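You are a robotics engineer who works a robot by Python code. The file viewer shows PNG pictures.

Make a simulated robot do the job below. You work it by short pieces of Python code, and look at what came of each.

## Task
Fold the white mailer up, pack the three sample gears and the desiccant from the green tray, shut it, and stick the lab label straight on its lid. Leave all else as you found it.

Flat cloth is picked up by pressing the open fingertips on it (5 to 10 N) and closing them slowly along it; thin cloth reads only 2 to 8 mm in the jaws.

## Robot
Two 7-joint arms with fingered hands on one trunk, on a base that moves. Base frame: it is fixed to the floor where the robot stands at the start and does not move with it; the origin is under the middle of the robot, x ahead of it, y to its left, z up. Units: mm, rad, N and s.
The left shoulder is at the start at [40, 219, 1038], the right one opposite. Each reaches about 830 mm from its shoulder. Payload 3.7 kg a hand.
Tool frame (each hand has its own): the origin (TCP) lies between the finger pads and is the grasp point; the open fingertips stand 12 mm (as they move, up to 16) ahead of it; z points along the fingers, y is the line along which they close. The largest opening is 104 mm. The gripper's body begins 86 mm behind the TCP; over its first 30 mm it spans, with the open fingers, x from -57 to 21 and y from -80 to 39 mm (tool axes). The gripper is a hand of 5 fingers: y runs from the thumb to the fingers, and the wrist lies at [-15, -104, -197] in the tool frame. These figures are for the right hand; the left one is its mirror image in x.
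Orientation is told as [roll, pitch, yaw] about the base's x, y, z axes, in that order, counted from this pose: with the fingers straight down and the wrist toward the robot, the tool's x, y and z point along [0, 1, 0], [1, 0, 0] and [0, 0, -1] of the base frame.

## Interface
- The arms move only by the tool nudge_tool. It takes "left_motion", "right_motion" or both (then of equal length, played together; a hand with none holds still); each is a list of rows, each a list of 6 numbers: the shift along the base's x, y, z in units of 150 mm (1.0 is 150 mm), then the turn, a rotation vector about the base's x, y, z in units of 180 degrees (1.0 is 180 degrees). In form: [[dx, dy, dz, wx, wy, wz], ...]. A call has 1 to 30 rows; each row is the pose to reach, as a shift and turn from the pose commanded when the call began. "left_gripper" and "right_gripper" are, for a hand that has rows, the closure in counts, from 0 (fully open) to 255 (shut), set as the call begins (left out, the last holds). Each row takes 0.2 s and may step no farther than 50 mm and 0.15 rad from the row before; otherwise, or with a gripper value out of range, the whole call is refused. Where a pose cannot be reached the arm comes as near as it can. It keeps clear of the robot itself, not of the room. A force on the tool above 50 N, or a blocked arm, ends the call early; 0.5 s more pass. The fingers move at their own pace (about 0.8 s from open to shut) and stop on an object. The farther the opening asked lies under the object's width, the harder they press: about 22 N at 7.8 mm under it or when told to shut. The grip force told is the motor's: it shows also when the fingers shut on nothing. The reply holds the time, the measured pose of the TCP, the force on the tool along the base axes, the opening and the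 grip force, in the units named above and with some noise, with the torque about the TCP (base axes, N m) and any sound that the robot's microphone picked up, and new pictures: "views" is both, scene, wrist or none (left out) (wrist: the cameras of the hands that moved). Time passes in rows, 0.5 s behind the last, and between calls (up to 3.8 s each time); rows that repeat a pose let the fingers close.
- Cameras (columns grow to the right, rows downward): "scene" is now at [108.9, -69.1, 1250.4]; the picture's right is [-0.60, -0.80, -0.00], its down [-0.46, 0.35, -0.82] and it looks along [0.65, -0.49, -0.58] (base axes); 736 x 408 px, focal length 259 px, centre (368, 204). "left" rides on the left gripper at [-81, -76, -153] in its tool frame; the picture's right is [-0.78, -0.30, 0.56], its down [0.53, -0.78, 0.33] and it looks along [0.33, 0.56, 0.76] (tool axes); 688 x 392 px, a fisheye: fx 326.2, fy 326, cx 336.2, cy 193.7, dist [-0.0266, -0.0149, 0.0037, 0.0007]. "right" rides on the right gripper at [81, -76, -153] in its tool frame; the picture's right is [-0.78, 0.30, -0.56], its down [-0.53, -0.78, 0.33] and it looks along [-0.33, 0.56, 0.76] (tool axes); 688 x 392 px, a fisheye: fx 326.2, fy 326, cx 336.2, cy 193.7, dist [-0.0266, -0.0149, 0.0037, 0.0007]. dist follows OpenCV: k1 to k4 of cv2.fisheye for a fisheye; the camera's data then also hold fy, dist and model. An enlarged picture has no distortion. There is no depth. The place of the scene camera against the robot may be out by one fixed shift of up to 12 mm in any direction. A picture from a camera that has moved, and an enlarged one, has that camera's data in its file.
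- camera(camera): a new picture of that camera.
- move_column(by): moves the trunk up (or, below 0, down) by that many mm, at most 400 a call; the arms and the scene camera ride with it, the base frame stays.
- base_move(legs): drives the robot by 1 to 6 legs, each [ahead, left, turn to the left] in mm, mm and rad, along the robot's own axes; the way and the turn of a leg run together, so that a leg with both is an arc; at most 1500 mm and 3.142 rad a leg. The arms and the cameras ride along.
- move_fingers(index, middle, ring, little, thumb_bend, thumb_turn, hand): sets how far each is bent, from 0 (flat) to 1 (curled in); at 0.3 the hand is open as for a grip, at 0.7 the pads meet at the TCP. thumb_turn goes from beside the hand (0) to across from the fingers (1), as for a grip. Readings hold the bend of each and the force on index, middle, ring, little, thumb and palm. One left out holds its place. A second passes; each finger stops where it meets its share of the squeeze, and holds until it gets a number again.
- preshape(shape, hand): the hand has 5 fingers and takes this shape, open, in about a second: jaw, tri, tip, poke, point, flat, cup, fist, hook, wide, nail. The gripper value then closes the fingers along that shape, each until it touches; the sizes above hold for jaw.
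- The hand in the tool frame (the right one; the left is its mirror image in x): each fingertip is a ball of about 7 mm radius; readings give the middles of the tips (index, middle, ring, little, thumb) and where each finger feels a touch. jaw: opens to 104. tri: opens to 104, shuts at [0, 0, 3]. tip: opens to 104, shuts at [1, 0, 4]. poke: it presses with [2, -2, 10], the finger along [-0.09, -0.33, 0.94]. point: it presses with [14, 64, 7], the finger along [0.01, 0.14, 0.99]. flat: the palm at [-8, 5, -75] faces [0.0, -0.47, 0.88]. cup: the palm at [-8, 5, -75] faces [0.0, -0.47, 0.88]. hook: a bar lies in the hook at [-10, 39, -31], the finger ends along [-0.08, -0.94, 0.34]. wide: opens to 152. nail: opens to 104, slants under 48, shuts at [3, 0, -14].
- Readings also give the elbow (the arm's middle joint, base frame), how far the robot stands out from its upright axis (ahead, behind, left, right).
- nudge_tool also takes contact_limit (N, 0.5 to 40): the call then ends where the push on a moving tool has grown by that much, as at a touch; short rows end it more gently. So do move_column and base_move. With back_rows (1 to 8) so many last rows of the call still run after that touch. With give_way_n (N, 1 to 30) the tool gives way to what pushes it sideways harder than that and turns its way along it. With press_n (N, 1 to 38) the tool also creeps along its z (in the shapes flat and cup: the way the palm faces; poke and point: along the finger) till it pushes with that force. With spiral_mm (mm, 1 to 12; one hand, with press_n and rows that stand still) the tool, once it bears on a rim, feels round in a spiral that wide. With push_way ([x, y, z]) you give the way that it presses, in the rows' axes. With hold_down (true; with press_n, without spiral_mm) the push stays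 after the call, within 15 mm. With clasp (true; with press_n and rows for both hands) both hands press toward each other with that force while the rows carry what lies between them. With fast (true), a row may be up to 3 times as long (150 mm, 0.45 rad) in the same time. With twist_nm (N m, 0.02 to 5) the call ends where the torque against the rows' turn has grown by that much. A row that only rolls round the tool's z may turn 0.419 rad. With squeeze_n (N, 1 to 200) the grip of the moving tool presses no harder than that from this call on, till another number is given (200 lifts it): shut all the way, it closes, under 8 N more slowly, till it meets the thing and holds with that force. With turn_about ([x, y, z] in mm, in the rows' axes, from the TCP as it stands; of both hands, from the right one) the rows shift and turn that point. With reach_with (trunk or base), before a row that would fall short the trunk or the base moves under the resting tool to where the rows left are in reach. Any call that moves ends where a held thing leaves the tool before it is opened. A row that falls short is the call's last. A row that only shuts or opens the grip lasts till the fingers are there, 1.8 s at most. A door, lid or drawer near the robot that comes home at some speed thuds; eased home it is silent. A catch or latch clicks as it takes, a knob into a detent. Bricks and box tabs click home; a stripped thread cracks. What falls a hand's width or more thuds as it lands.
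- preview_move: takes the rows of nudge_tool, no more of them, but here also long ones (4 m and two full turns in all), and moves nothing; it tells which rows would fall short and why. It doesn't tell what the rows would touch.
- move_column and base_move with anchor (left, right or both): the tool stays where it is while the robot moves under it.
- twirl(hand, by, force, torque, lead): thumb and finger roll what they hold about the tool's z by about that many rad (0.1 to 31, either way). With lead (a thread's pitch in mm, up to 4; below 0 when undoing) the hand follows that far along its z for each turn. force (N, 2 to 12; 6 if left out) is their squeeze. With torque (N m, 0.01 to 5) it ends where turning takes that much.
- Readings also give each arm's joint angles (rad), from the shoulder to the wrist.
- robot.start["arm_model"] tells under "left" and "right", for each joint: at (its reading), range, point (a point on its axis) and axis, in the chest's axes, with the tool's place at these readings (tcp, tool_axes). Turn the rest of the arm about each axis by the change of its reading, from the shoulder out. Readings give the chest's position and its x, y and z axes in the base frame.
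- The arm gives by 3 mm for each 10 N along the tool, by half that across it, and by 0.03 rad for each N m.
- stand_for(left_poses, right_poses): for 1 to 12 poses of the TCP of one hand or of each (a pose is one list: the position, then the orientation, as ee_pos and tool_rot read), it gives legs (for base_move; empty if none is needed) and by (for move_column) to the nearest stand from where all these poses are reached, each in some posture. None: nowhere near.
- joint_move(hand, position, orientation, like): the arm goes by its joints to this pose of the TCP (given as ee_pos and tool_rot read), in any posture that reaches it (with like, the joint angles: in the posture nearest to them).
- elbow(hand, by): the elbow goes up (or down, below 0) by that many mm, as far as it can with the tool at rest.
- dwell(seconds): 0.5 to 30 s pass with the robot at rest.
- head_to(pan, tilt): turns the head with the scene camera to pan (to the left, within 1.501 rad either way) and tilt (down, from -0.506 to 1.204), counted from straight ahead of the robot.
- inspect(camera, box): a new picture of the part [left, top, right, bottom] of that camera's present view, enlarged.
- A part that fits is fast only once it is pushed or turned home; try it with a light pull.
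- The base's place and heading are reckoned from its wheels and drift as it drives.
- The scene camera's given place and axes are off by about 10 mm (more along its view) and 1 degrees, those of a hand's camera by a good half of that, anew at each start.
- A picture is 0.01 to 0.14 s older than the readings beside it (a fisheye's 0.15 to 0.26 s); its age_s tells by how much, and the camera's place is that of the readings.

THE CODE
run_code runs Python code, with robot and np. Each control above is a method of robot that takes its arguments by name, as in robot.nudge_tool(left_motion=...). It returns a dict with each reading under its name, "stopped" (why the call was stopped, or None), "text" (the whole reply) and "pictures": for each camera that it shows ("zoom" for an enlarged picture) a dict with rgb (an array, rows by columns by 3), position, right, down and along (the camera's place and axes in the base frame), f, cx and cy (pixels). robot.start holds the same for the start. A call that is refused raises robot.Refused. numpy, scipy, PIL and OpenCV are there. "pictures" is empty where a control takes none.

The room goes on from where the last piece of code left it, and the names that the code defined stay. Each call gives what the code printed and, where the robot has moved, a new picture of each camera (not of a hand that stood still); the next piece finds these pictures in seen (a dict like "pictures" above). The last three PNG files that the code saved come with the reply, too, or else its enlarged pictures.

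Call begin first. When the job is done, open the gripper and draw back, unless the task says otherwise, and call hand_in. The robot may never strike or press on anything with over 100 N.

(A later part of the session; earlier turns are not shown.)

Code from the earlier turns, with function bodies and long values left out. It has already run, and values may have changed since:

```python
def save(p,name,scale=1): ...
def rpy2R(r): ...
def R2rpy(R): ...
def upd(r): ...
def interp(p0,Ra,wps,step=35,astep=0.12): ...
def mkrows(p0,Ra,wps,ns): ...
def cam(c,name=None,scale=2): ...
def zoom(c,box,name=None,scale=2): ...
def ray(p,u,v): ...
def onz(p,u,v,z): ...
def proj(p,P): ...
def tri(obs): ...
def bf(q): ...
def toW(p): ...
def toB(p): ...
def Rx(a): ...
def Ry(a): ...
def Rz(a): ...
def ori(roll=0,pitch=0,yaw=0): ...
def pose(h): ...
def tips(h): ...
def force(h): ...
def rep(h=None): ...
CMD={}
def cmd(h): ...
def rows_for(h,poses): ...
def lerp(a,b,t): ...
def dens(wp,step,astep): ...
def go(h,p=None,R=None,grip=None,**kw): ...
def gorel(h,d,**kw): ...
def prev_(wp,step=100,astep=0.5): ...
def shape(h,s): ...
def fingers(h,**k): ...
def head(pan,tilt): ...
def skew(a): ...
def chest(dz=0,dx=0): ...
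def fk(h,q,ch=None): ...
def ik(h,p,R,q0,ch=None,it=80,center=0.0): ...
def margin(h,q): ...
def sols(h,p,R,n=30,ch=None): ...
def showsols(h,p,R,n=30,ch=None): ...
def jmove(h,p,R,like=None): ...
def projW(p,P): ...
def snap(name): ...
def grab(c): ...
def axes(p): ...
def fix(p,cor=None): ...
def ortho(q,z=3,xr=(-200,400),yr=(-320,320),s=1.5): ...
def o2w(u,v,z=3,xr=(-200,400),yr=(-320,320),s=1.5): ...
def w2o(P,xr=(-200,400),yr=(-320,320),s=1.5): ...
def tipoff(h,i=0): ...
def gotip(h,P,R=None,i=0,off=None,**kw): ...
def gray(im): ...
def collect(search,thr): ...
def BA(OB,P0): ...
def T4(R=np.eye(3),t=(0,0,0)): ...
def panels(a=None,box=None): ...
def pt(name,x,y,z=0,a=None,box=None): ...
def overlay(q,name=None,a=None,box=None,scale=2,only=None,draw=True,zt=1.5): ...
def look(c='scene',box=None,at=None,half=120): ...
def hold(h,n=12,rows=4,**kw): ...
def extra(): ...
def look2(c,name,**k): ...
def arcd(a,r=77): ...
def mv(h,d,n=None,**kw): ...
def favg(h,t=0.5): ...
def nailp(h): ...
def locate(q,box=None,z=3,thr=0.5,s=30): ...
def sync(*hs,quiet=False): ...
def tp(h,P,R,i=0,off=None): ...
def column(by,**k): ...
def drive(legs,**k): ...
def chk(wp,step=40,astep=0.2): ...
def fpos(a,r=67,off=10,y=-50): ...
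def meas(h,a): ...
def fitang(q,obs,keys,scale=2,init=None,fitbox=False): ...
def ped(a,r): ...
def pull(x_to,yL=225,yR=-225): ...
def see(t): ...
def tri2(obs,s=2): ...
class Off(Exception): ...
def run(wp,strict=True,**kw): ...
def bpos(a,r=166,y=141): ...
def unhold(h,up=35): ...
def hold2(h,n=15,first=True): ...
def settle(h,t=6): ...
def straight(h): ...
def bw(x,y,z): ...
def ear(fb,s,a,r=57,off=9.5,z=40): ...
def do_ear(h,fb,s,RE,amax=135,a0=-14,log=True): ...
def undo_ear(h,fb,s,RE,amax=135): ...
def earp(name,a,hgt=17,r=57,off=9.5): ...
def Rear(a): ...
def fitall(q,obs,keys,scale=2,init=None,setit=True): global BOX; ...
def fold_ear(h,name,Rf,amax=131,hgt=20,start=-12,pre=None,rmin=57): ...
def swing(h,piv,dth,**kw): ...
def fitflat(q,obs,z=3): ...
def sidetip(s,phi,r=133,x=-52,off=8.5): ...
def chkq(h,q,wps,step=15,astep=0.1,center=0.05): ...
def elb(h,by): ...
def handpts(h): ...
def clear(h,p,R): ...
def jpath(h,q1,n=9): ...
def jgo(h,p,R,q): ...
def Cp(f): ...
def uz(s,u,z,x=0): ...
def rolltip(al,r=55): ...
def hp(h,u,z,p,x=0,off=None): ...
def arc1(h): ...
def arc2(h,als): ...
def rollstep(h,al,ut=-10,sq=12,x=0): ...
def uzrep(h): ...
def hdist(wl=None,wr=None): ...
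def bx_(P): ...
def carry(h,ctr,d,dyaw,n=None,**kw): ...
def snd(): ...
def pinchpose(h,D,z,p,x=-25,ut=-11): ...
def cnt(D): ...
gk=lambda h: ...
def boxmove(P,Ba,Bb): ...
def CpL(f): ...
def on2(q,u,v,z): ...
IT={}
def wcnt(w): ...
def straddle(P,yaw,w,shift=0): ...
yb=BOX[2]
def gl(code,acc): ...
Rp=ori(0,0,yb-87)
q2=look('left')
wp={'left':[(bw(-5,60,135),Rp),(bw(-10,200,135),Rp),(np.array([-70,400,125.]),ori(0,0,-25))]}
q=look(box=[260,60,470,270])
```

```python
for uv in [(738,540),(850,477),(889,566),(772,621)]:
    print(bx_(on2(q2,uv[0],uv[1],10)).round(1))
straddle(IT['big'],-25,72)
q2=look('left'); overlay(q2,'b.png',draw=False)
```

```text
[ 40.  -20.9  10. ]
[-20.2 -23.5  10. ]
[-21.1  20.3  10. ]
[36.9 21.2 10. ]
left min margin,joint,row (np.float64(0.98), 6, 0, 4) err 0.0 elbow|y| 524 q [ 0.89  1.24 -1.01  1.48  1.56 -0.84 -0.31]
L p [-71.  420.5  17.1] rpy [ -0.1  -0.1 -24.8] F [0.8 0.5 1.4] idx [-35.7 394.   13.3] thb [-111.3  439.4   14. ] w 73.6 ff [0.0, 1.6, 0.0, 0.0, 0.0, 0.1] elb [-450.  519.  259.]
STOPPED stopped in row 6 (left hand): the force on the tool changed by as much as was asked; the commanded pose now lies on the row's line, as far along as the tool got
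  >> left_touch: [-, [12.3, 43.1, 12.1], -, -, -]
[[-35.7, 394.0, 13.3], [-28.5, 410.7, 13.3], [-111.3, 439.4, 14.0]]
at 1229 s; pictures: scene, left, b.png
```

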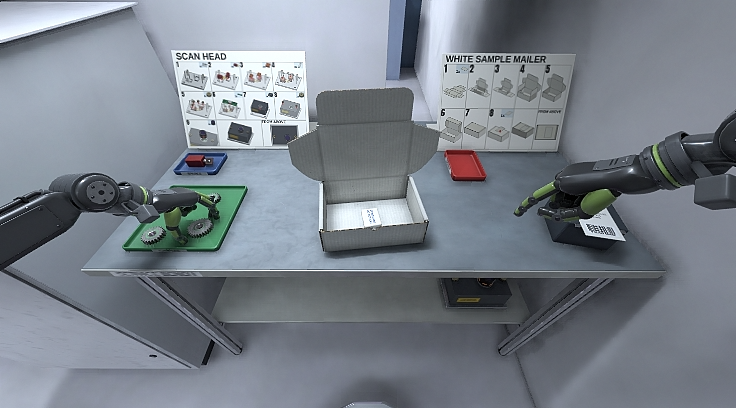

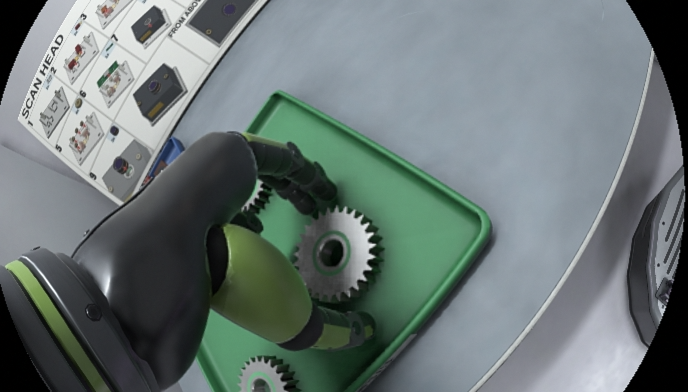

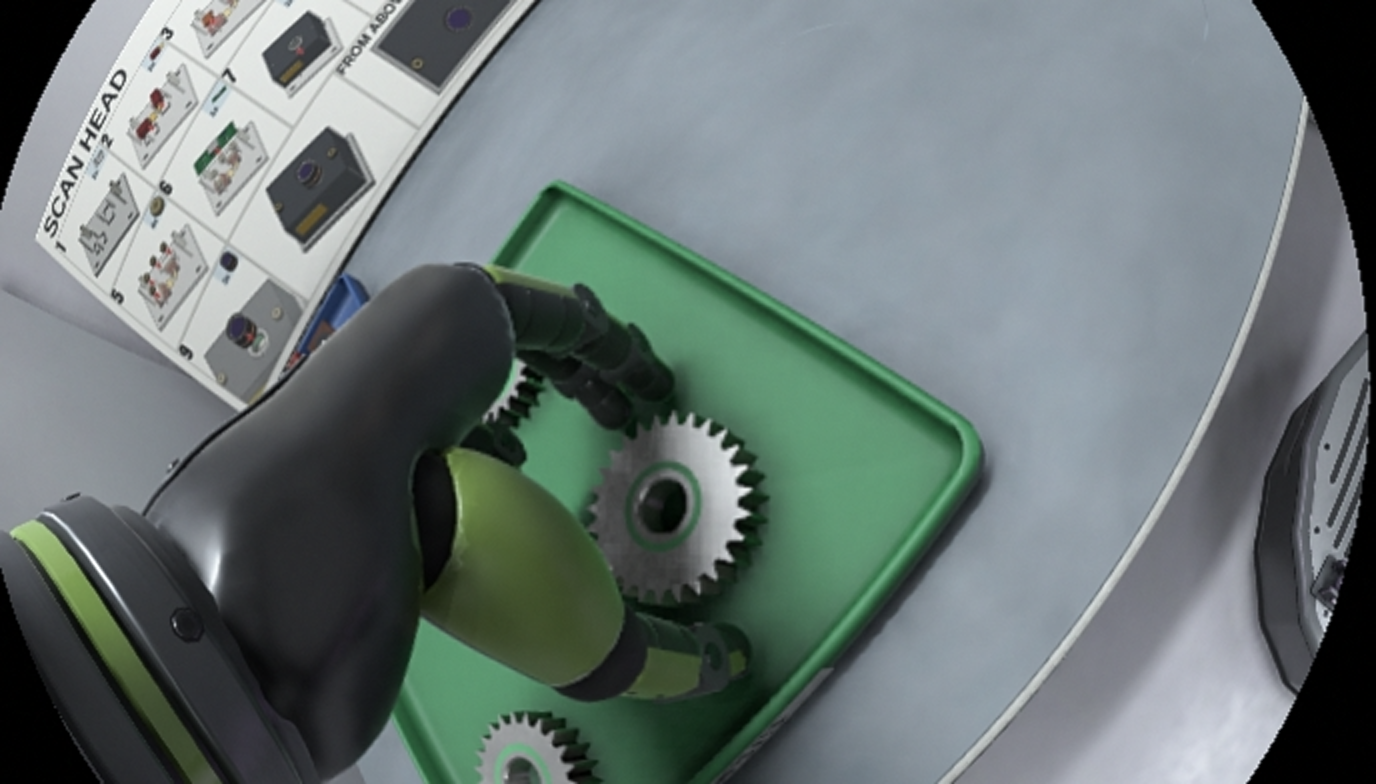

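```python
run({'left':[(None,None)]*7},lg=255,squeeze_n=15,press_n=1.5)
run({'left':[(None,None)]*3})
CMD.pop('left',None)
mv('left',(0,0,24),n=5)
q2=look('left'); overlay(q2,'b.png',draw=False)
print(favg('left'))
```

```text
L p [-70.8 420.7  16.6] rpy [ -0.1  -0.1 -24.8] F [ 0.8 -0.3  2.2] idx [-45.1 398.8  12.9] thb [-100.6  434.1   13.9] w 48.2 ff [8.3, 8.9, 0.0, 0.0, 15.8, 0.0] elb [-446.  521.  261.]
  >> left_touch: [[-9.5, 28.3, 3.3], [8.2, 28.6, 5.3], -, -, [-0.6, -29.1, 3.1]]
L p [-70.8 420.6  16.6] rpy [  0.1  -0.1 -24.8] F [ 0.9 -0.3  2.2] idx [-45.2 398.7  12.9] thb [-100.7  434.    13.9] w 48.7 ff [8.4, 9.1, 0.1, 0.0, 15.9, 0.1] elb [-446.  521.  261.]
  >> left_touch: [[-9.2, 28.1, 4.6], [7.5, 28.6, 6.0], -, -, [-1.2, -29.6, 2.8]]
L p [-70.6 421.9  40.5] rpy [ -0.1   0.  -24.8] F [-0.1 -0.3 -1.8] idx [-45.  400.2  36.8] thb [-100.4  435.3   37.8] w 48.3 ff [7.8, 7.3, 0.0, 0.1, 15.6, 0.0] elb [-450.  518.  267.]
  >> left_touch: [[-7.5, 27.7, 4.1], [7.4, 27.2, 3.5], -, -, [-1.6, -28.8, 3.2]]
[ 1.158 -0.435 -2.2  ]
at 1234 s; pictures: scene, left, b.png
```

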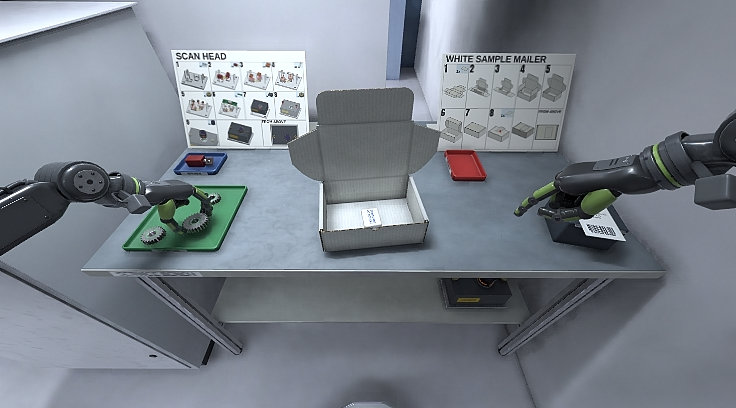

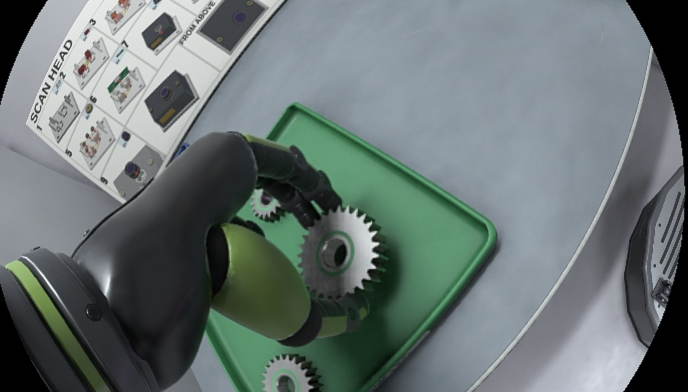

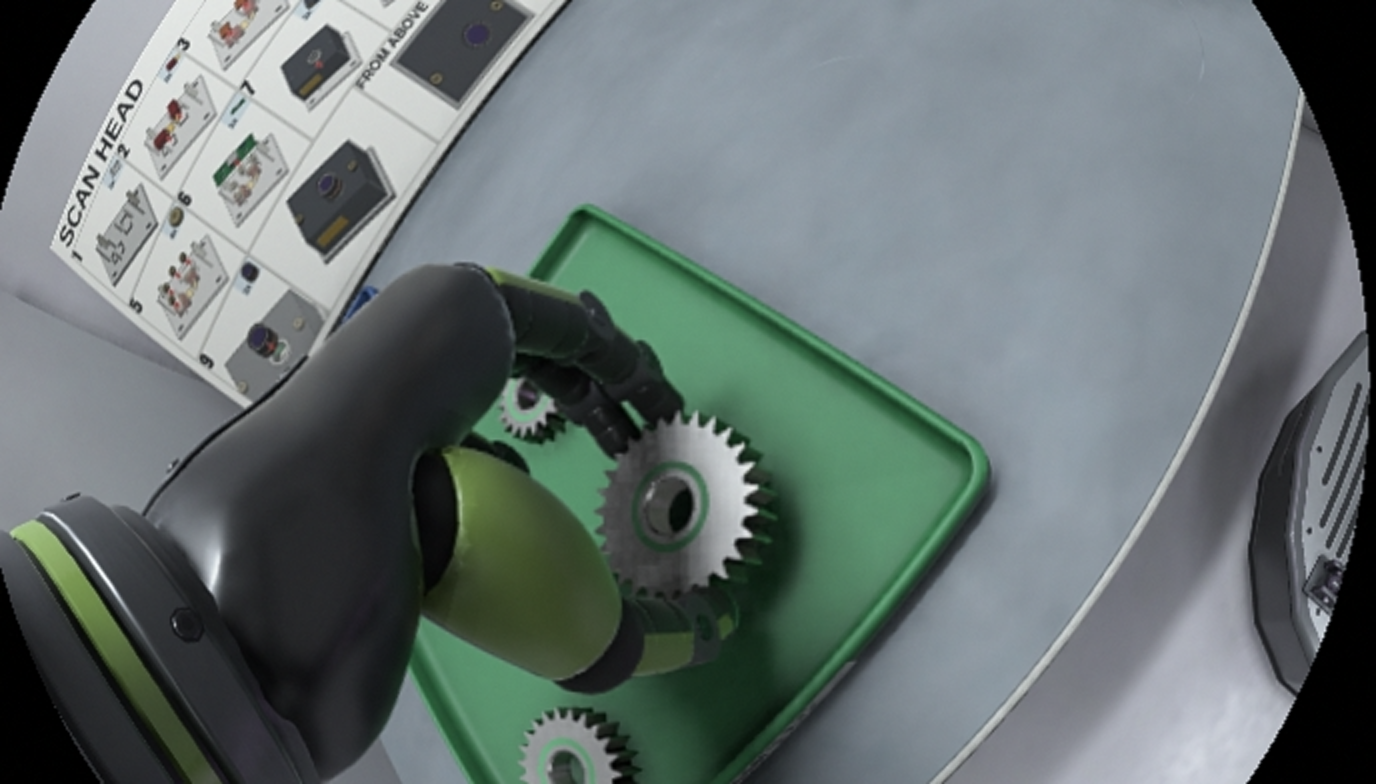

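```python
Rp=ori(0,0,yb-15)
pL,RL_=pose('left')
wp={'left':[(np.array([-70,421,125.]),RL_),(bw(-5,200,130),Rp),(bw(-2,60,125),Rp),(bw(6,53,105),Rp)]}
chk(wp); run(wp,step=22)
r=run({'left':[(bw(7,53,50),Rp)]},step=5,contact_limit=2.5); snd()
q=look(box=[260,60,470,270]); overlay(q,'a.png',draw=False)
q2=look('left'); overlay(q2,'b.png',draw=False)
```

```text
left min margin,joint,row (np.float64(0.57), 4, 8, 14) err 0.0 elbow|y| 524 q [ 1.49  0.5  -1.5   1.72  0.92 -1.32  1.15]
L p [-47.7  54.5 103. ] rpy [ 0.2  0.2 -8.7] F [-0.5  0.2 -1.7] idx [-17.2  40.7  99.1] thb [-80.7  58.5 100.3] w 48.4 ff [7.5, 7.7, 0.1, 0.1, 16.3, 0.0] elb [-271.  351.  247.]
  >> left_touch: [[-9.2, 27.8, 4.2], [7.1, 27.0, 3.9], -, -, [-0.9, -29.0, 3.5]]
L p [-46.   54.2  48. ] rpy [ 0.2  0.2 -8.7] F [ 0.7  0.4 -2.4] idx [-15.4  40.4  44.1] thb [-78.4  59.5  44.4] w 48.3 ff [7.6, 7.9, 0.0, 0.0, 16.7, 0.1] elb [-276.  351.  225.]
  >> left_touch: [[-8.6, 28.7, 4.5], [8.7, 26.3, 3.5], -, -, [0.1, -28.9, 3.1]]
at 1242 s; pictures: scene, left, a.png, b.png
```

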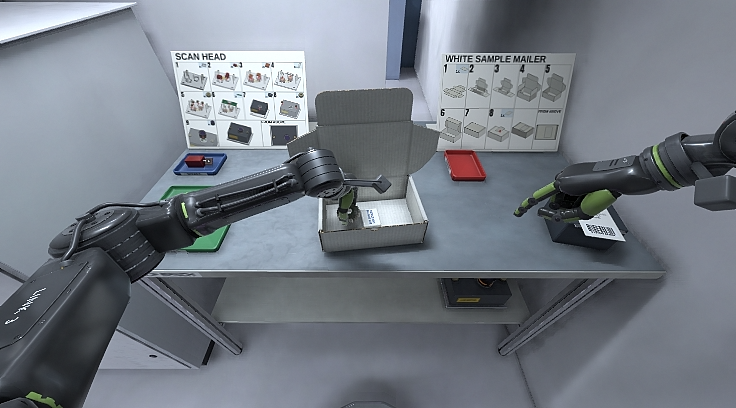

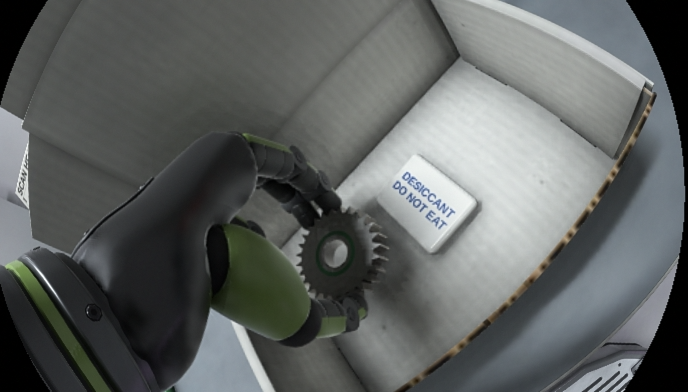

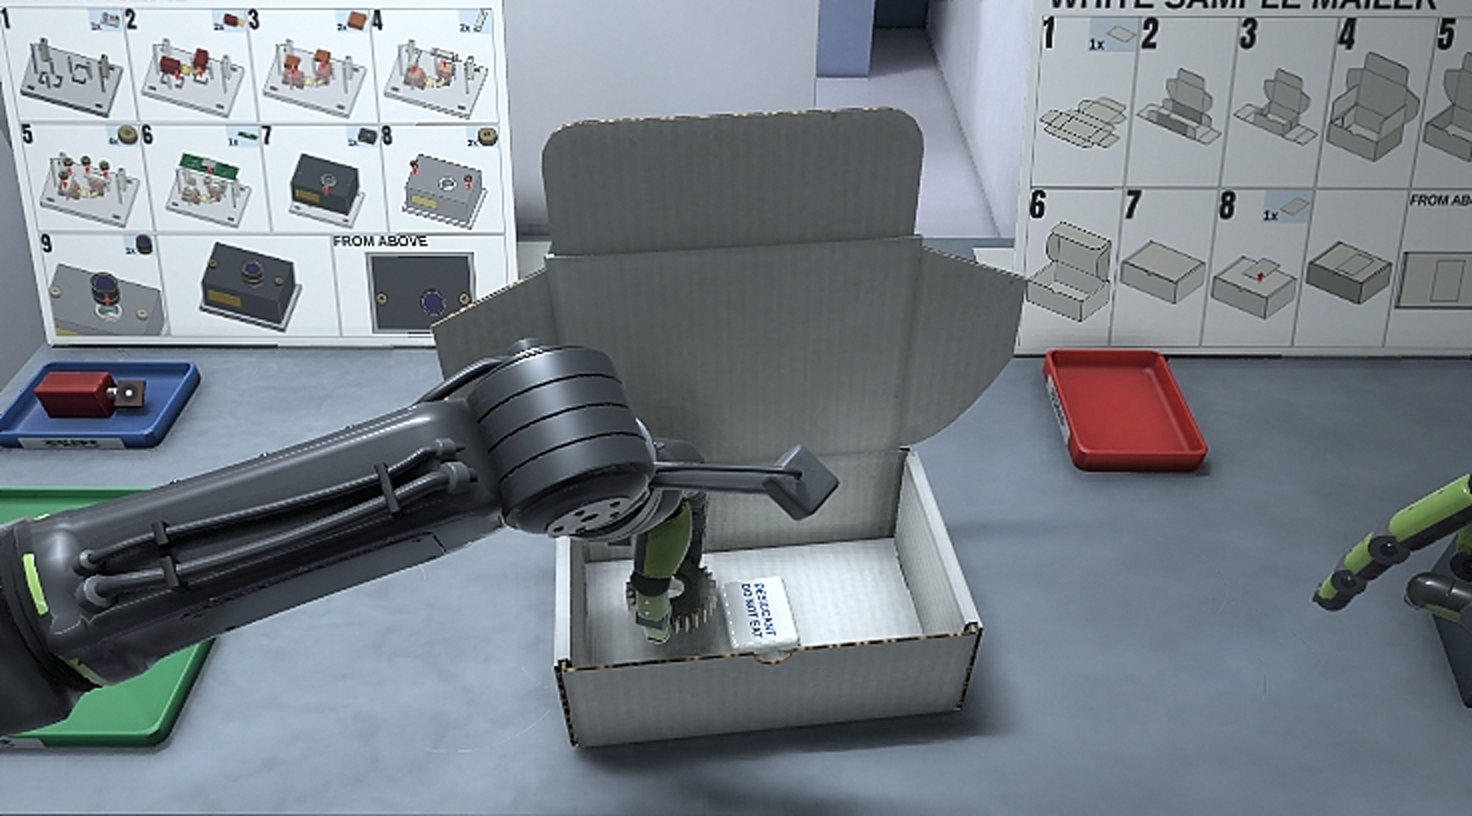

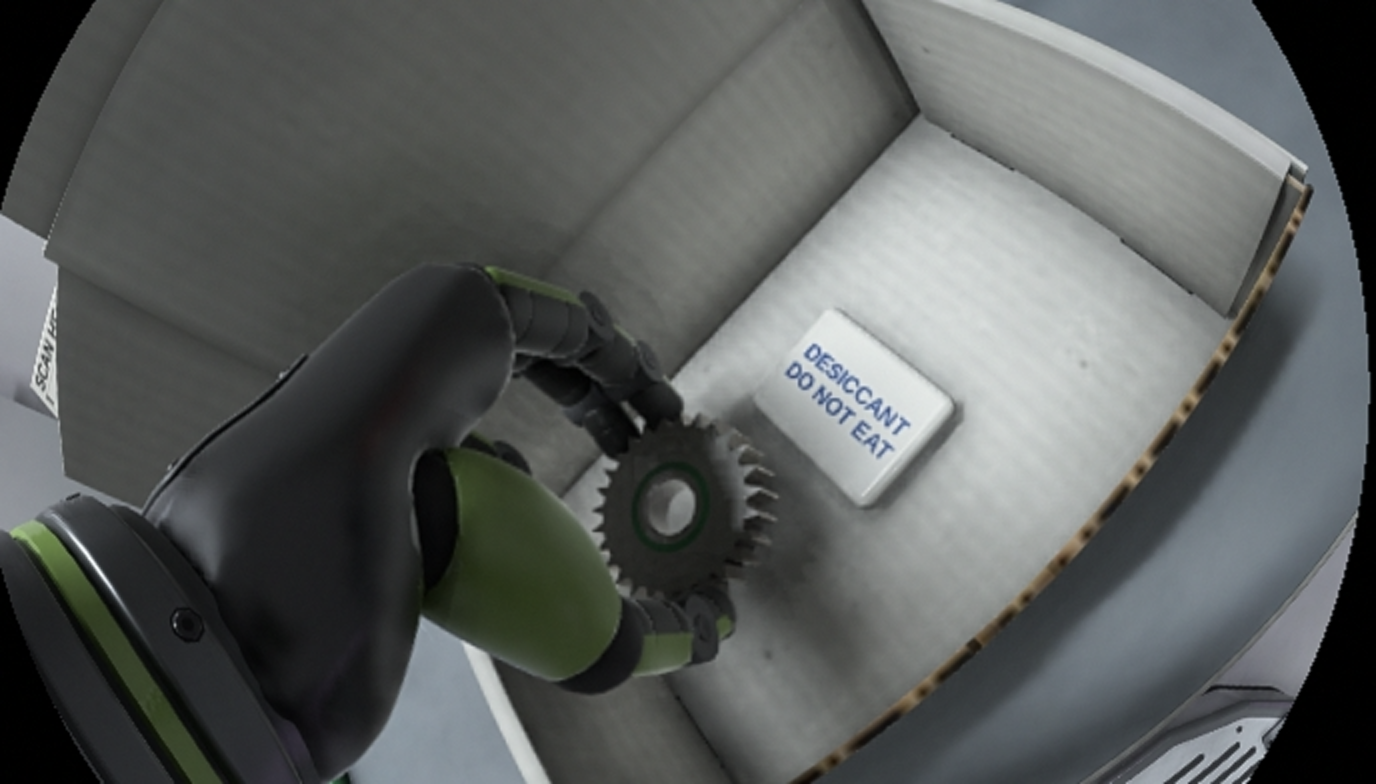

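```python
run({'left':[(bw(7,54,26),Rp)]},step=5,contact_limit=2.5,quiet=True); snd()
r=run({'left':[(bw(7,54,10),Rp)]},step=1.5,contact_limit=2.2); snd()
q2=look('left'); overlay(q2,'b.png',draw=False)
```

```text
L p [-46.8  57.2  15.6] rpy [ 0.2  0.2 -8.7] F [-0.5  0.1 -2.2] idx [-16.3  43.4  11.7] thb [-79.7  61.6  13.2] w 48.1 ff [7.8, 7.3, 0.1, 0.0, 16.8, 0.0] elb [-285.  348.  205.]
STOPPED stopped in row 9 (left hand): the force on the tool changed by as much as was asked; the commanded pose now lies on the row's line, as far along as the tool got
  >> left_touch: [[-9.4, 27.6, 3.8], [7.9, 27.8, 4.8], -, -, [-1.0, -29.5, 2.6]]
at 1246 s; pictures: scene, left, b.png
```

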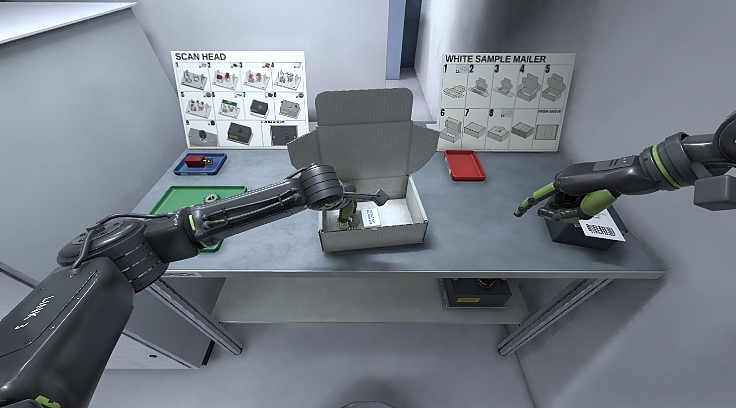

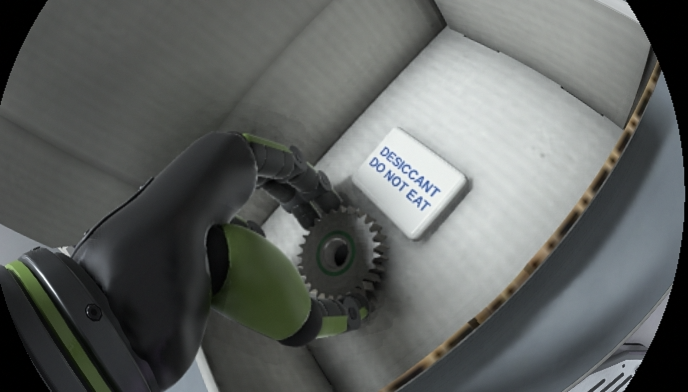

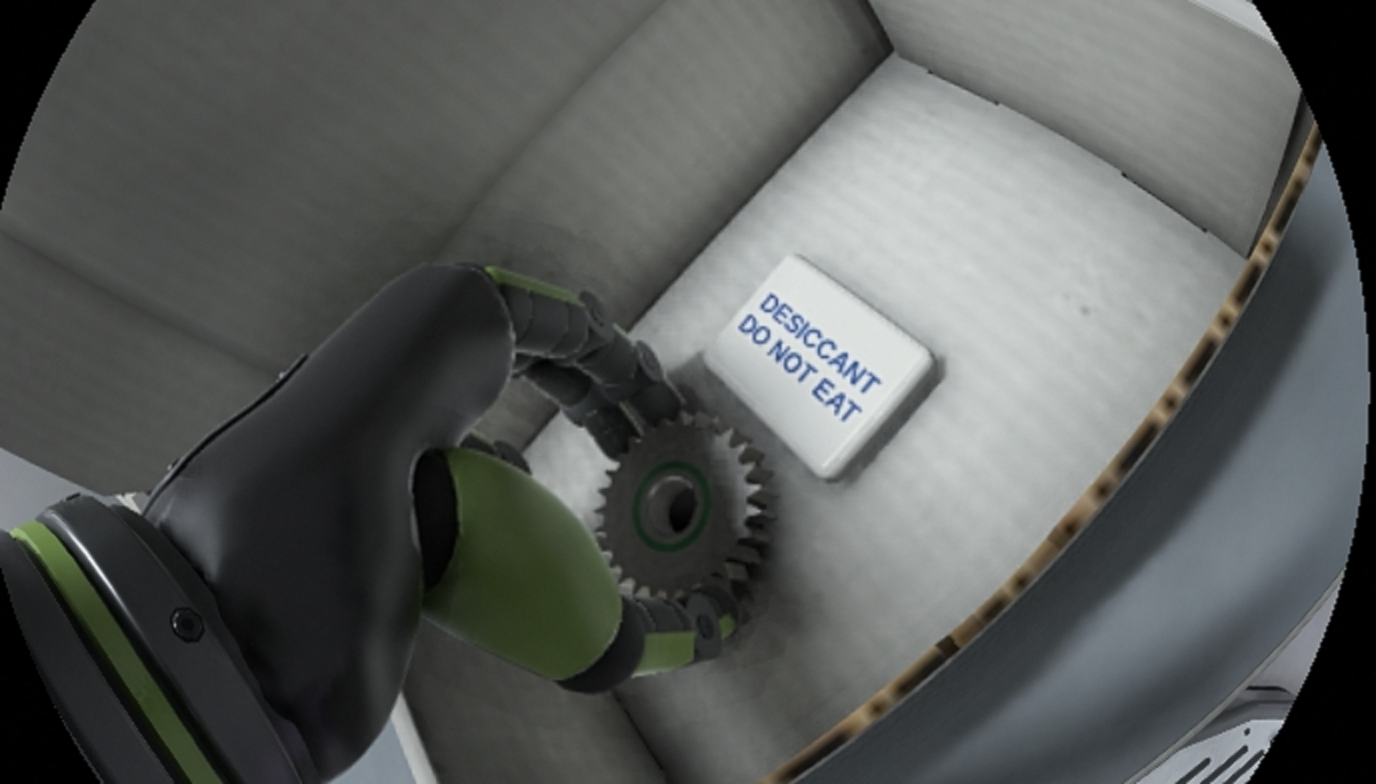

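```python
mv('left',(0,0,-0.6))
run({'left':[(None,None)]*4},lg=wcnt(64))
run({'left':[(bw(6,54,45),Rp),(bw(0,54,125),Rp)]},step=12,quiet=True); snd()
wp={'left':[(bw(-10,200,135),Rp),(np.array([-85,500,110.]),ori(0,0,-50))]}
chk(wp); run(wp)
q=look(box=[260,60,470,270]); overlay(q,'a.png',draw=False)
q2=look('left'); overlay(q2,'b.png',draw=False)
```

```text
L p [-46.2  56.4  15.9] rpy [ 0.2  0.2 -8.7] F [-0.7  1.3  0.7] idx [-15.7  42.6  12. ] thb [-79.1  60.8  13.5] w 48.1 ff [7.9, 7.4, 0.1, 0.0, 17.1, 0.0] elb [-282.  351.  204.]
  >> left_touch: [[-8.6, 27.9, 4.9], [7.5, 26.8, 2.7], -, -, [-0.8, -28.8, 3.5]]
L p [-46.1  56.6  15.9] rpy [ 0.1  0.1 -8.6] F [ 0.5 -0.3  2.4] idx [-11.6  42.5  11.9] thb [-78.9  61.9  13.1] w 53.7 ff [1.2, 1.1, 0.0, 0.1, 4.8, 0.1] elb [-279.  349.  206.]
  >> left_touch: [[-10.0, 30.8, 5.2], [9.9, 28.8, 3.3], -, -, [-2.8, -30.6, 6.6]]
left min margin,joint,row (np.float64(0.54), 4, 3, 12) err 0.0 elbow|y| 523 q [ 1.12  1.19 -0.88  1.04  1.86 -1.4  -1.09]
L p [-83.6 497.1 108.7] rpy [ -0.2  -0.2 -49.8] F [-0.4 -1.   0.2] idx [-65.2 461.8 105.5] thb [-109.6  527.2  105.5] w 64.2 ff [0.0, 0.0, 0.0, 0.0, 0.1, 0.1] elb [-421.  507.  277.]
at 1255 s; pictures: scene, left, a.png, b.png
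```

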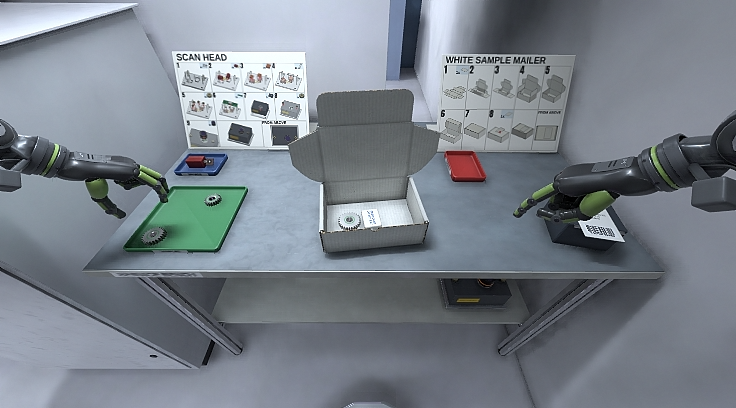

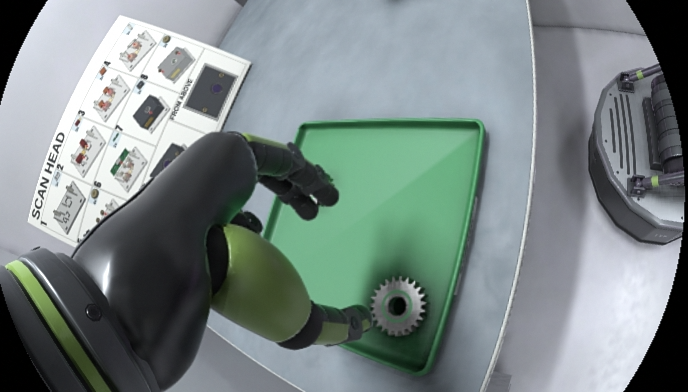

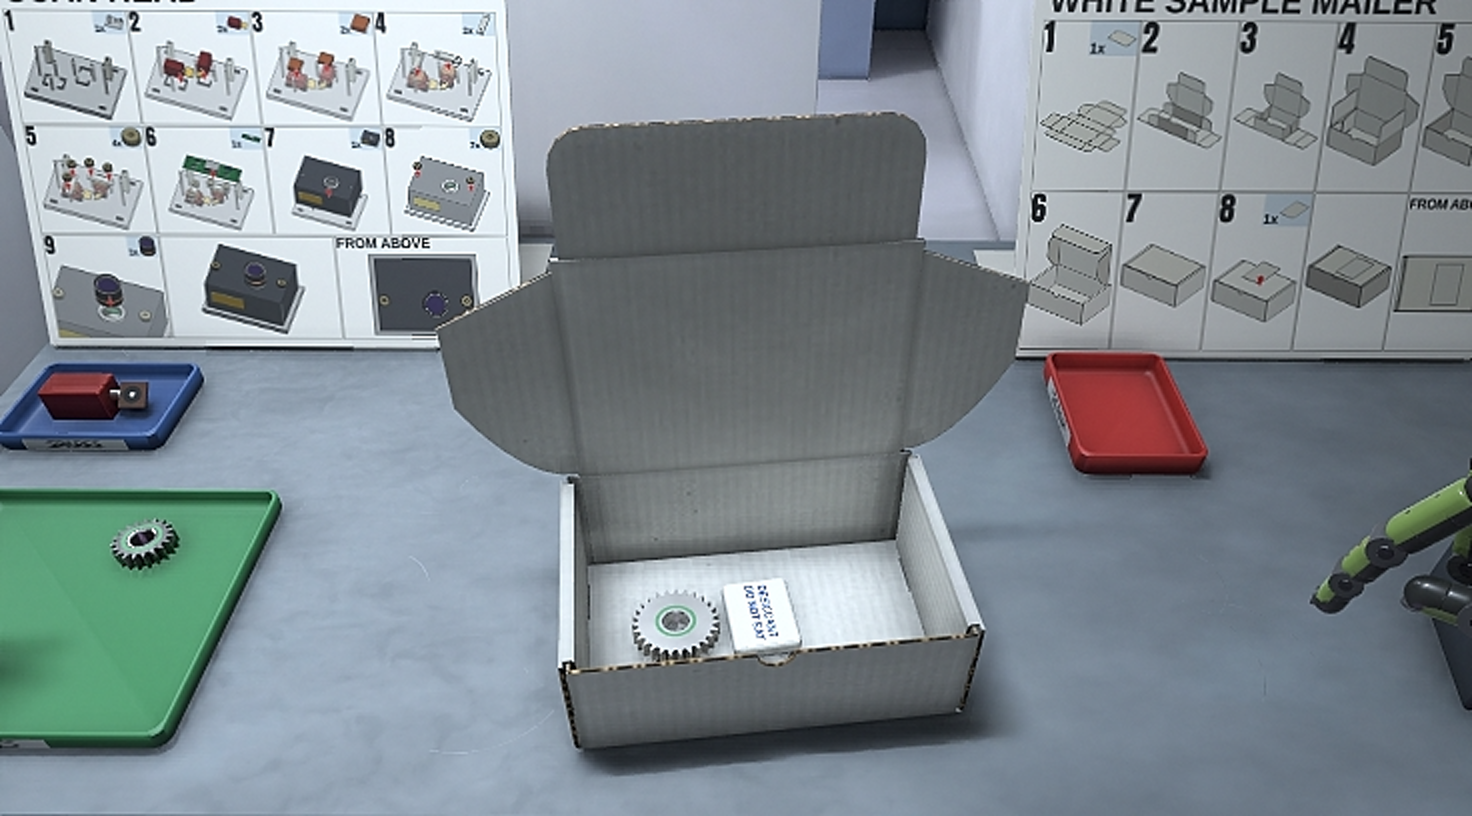

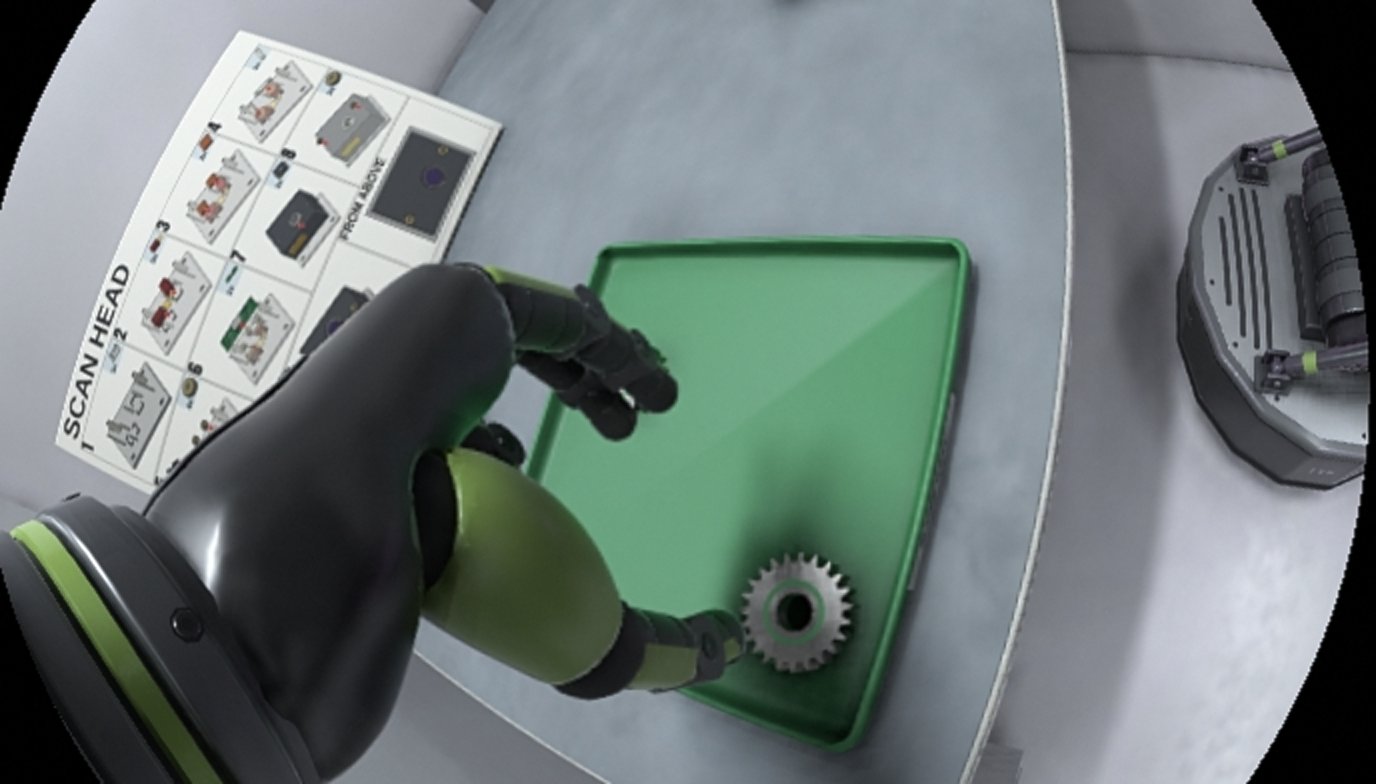

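```python
Pm=on2(q2,795,611,16); print(Pm, IT['mid'])
print(on2(q2,845,742,14),on2(q2,838,728,14))
straddle((Pm+IT['mid'])/2,-50,60,2)
q2=look('left'); overlay(q2,'b.png',draw=False)
```

```text
[-92.993 523.464  16.   ] [-94.633 522.51   15.852]
[-129.261  568.713   14.   ] [-124.618  564.106   14.   ]
left min margin,joint,row (np.float64(0.58), 6, 0, 4) err 0.0 elbow|y| 514 q [ 0.86  1.1  -0.69  0.89  1.81 -1.33 -1.28]
L p [-91.4 520.   15.5] rpy [ -0.1  -0.3 -49.8] F [-0.6 -0.   1.4] idx [-74.  486.   12.4] thb [-116.   549.1   12.5] w 61.1 ff [0.1, 0.6, 0.0, 0.1, 0.5, 0.1] elb [-420.  507.  248.]
STOPPED stopped in row 6 (left hand): the force on the tool changed by as much as was asked; the commanded pose now lies on the row's line, as far along as the tool got
  >> left_touch: [-, [13.4, 37.2, 12.5], -, -, [-3.5, -42.6, 11.6]]
[[-74.0, 486.0, 12.4], [-60.3, 497.7, 12.0], [-116.0, 549.1, 12.5]]
at 1260 s; pictures: scene, left, b.png
```

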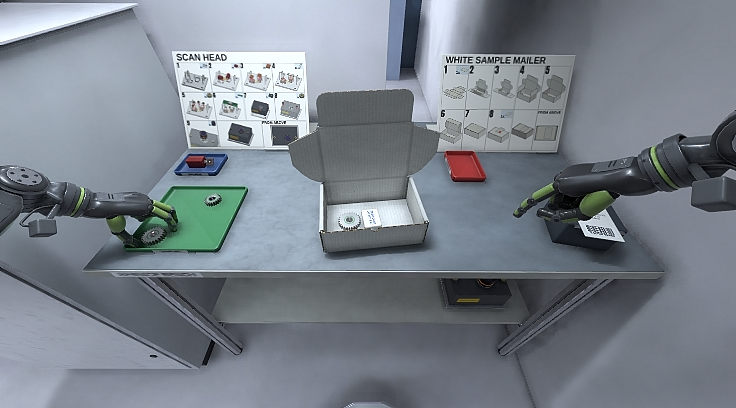

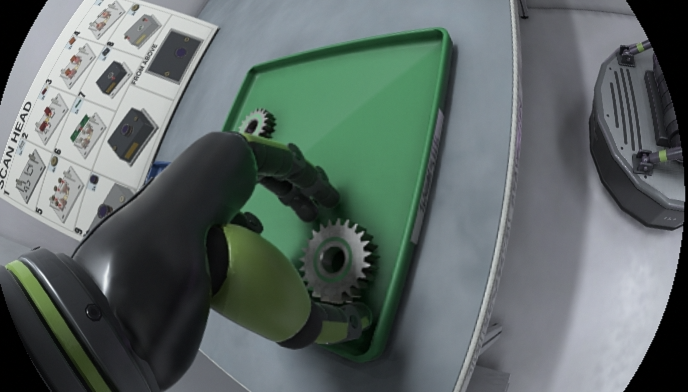

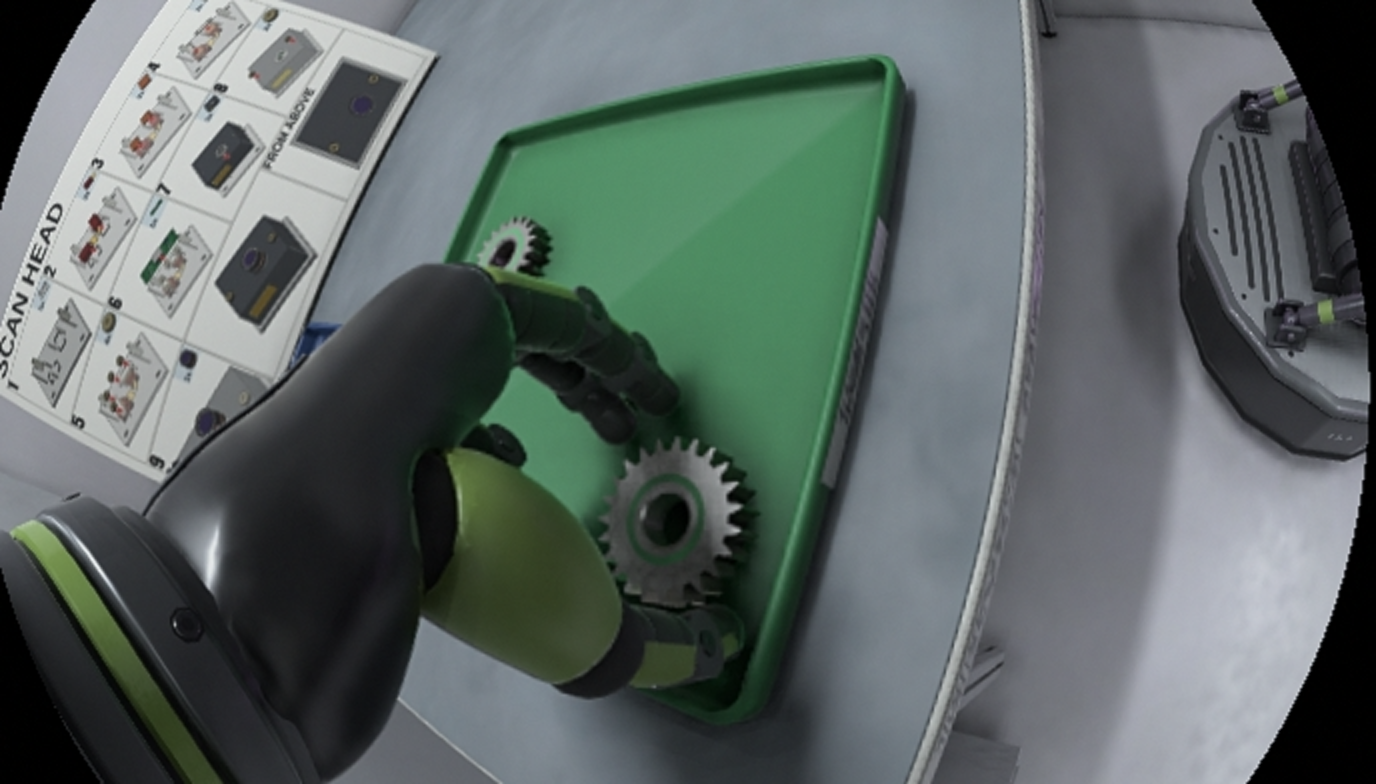

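```python
run({'left':[(None,None)]*8},lg=255,squeeze_n=15,press_n=1.5)
CMD.pop('left',None)
mv('left',(0,0,26),n=5)
q2=look('left'); overlay(q2,'b.png',draw=False)
print(favg('left'))
```

```text
L p [-91.3 519.8  15.6] rpy [ -0.2  -0.2 -49.7] F [1.8 0.4 1.3] idx [-82.7 495.5  11.7] thb [-111.8  542.5   13.6] w 38.5 ff [7.6, 8.4, 0.1, 0.0, 17.9, 0.0] elb [-420.  507.  248.]
  >> left_touch: [[-8.4, 20.4, 3.9], [9.1, 21.3, 4.2], -, -, [-0.9, -27.1, 4.5]]
L p [-93.  518.7  42.1] rpy [ -0.2  -0.3 -49.8] F [-0.9 -0.5 -1.3] idx [-84.4 494.4  38.3] thb [-112.4  542.8   38.1] w 38.4 ff [7.4, 8.0, 0.0, 0.0, 16.1, 0.0] elb [-425.  506.  255.]
  >> left_touch: [[-7.5, 21.5, 4.5], [9.2, 22.6, 3.9], -, -, [-0.7, -26.4, 2.9]]
[-0.111 -0.088 -1.2  ]
at 1265 s; pictures: scene, left, b.png
```

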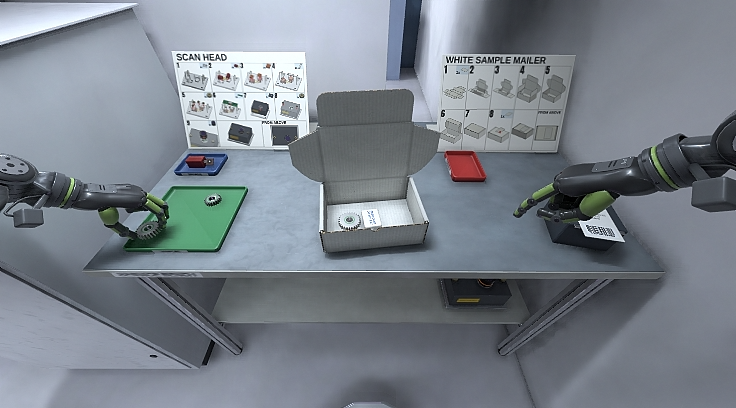

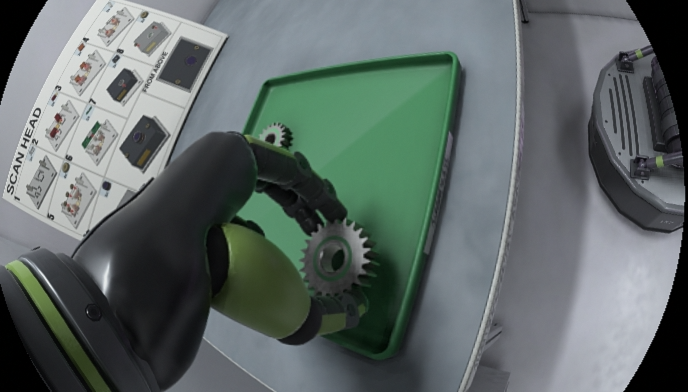

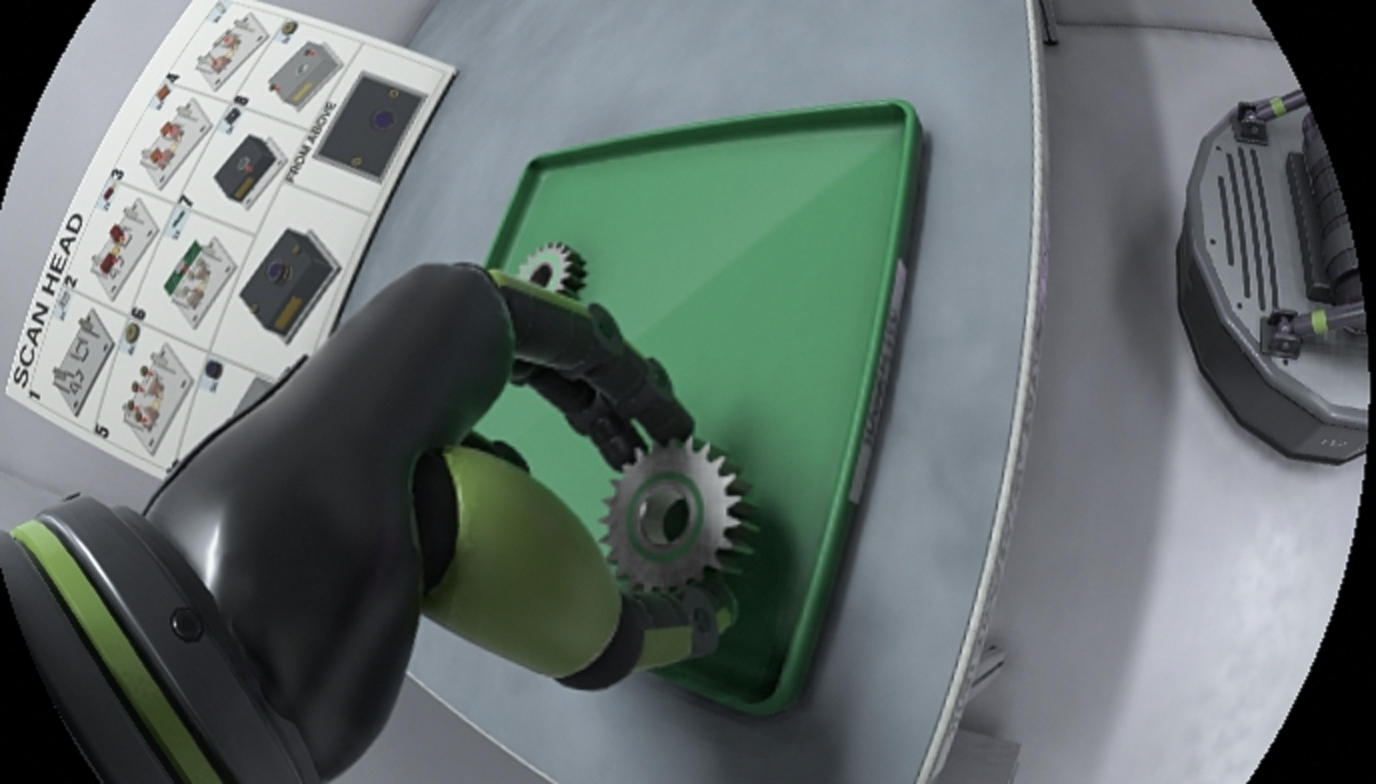

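```python
Rp=ori(0,0,yb-22)
pL,RL_=pose('left')
wp={'left':[(np.array([-93,515,120.]),RL_),(bw(-10,200,130),Rp),(bw(-2,-50,125),Rp),(bw(8,-53,105),Rp)]}
chk(wp); run(wp,step=24)
r=run({'left':[(bw(9,-53,28),Rp)]},step=5,contact_limit=2.5); snd()
q2=look('left'); overlay(q2,'b.png',draw=False)
```

```text
left min margin,joint,row (np.float64(0.55), 6, 1, 18) err 0.0 elbow|y| 523 q [ 1.49  0.2  -1.5   1.45  0.93 -1.27  1.06]
L p [-31.4 -52.8 106.9] rpy [  0.1   0.1 -16.1] F [ 0.7 -0.3 -1.3] idx [-10.8 -68.2 102.8] thb [-61.4 -44.4 104.1] w 38.4 ff [7.2, 7.3, 0.0, 0.1, 15.9, 0.0] elb [-245.  258.  248.]
  >> left_touch: [[-9.4, 20.1, 3.8], [9.1, 21.0, 3.8], -, -, [-1.4, -26.4, 3.7]]
L p [-32.8 -51.   29.4] rpy [  0.1   0.1 -16.1] F [ 0.4  0.5 -1.2] idx [-12.2 -66.4  25.3] thb [-61.8 -41.2  26.6] w 37.9 ff [7.1, 7.7, 0.0, 0.0, 16.4, 0.0] elb [-257.  257.  211.]
  >> left_touch: [[-9.3, 20.3, 4.1], [9.0, 22.1, 4.1], -, -, [0.5, -26.3, 2.7]]
at 1276 s; pictures: scene, left, b.png
```

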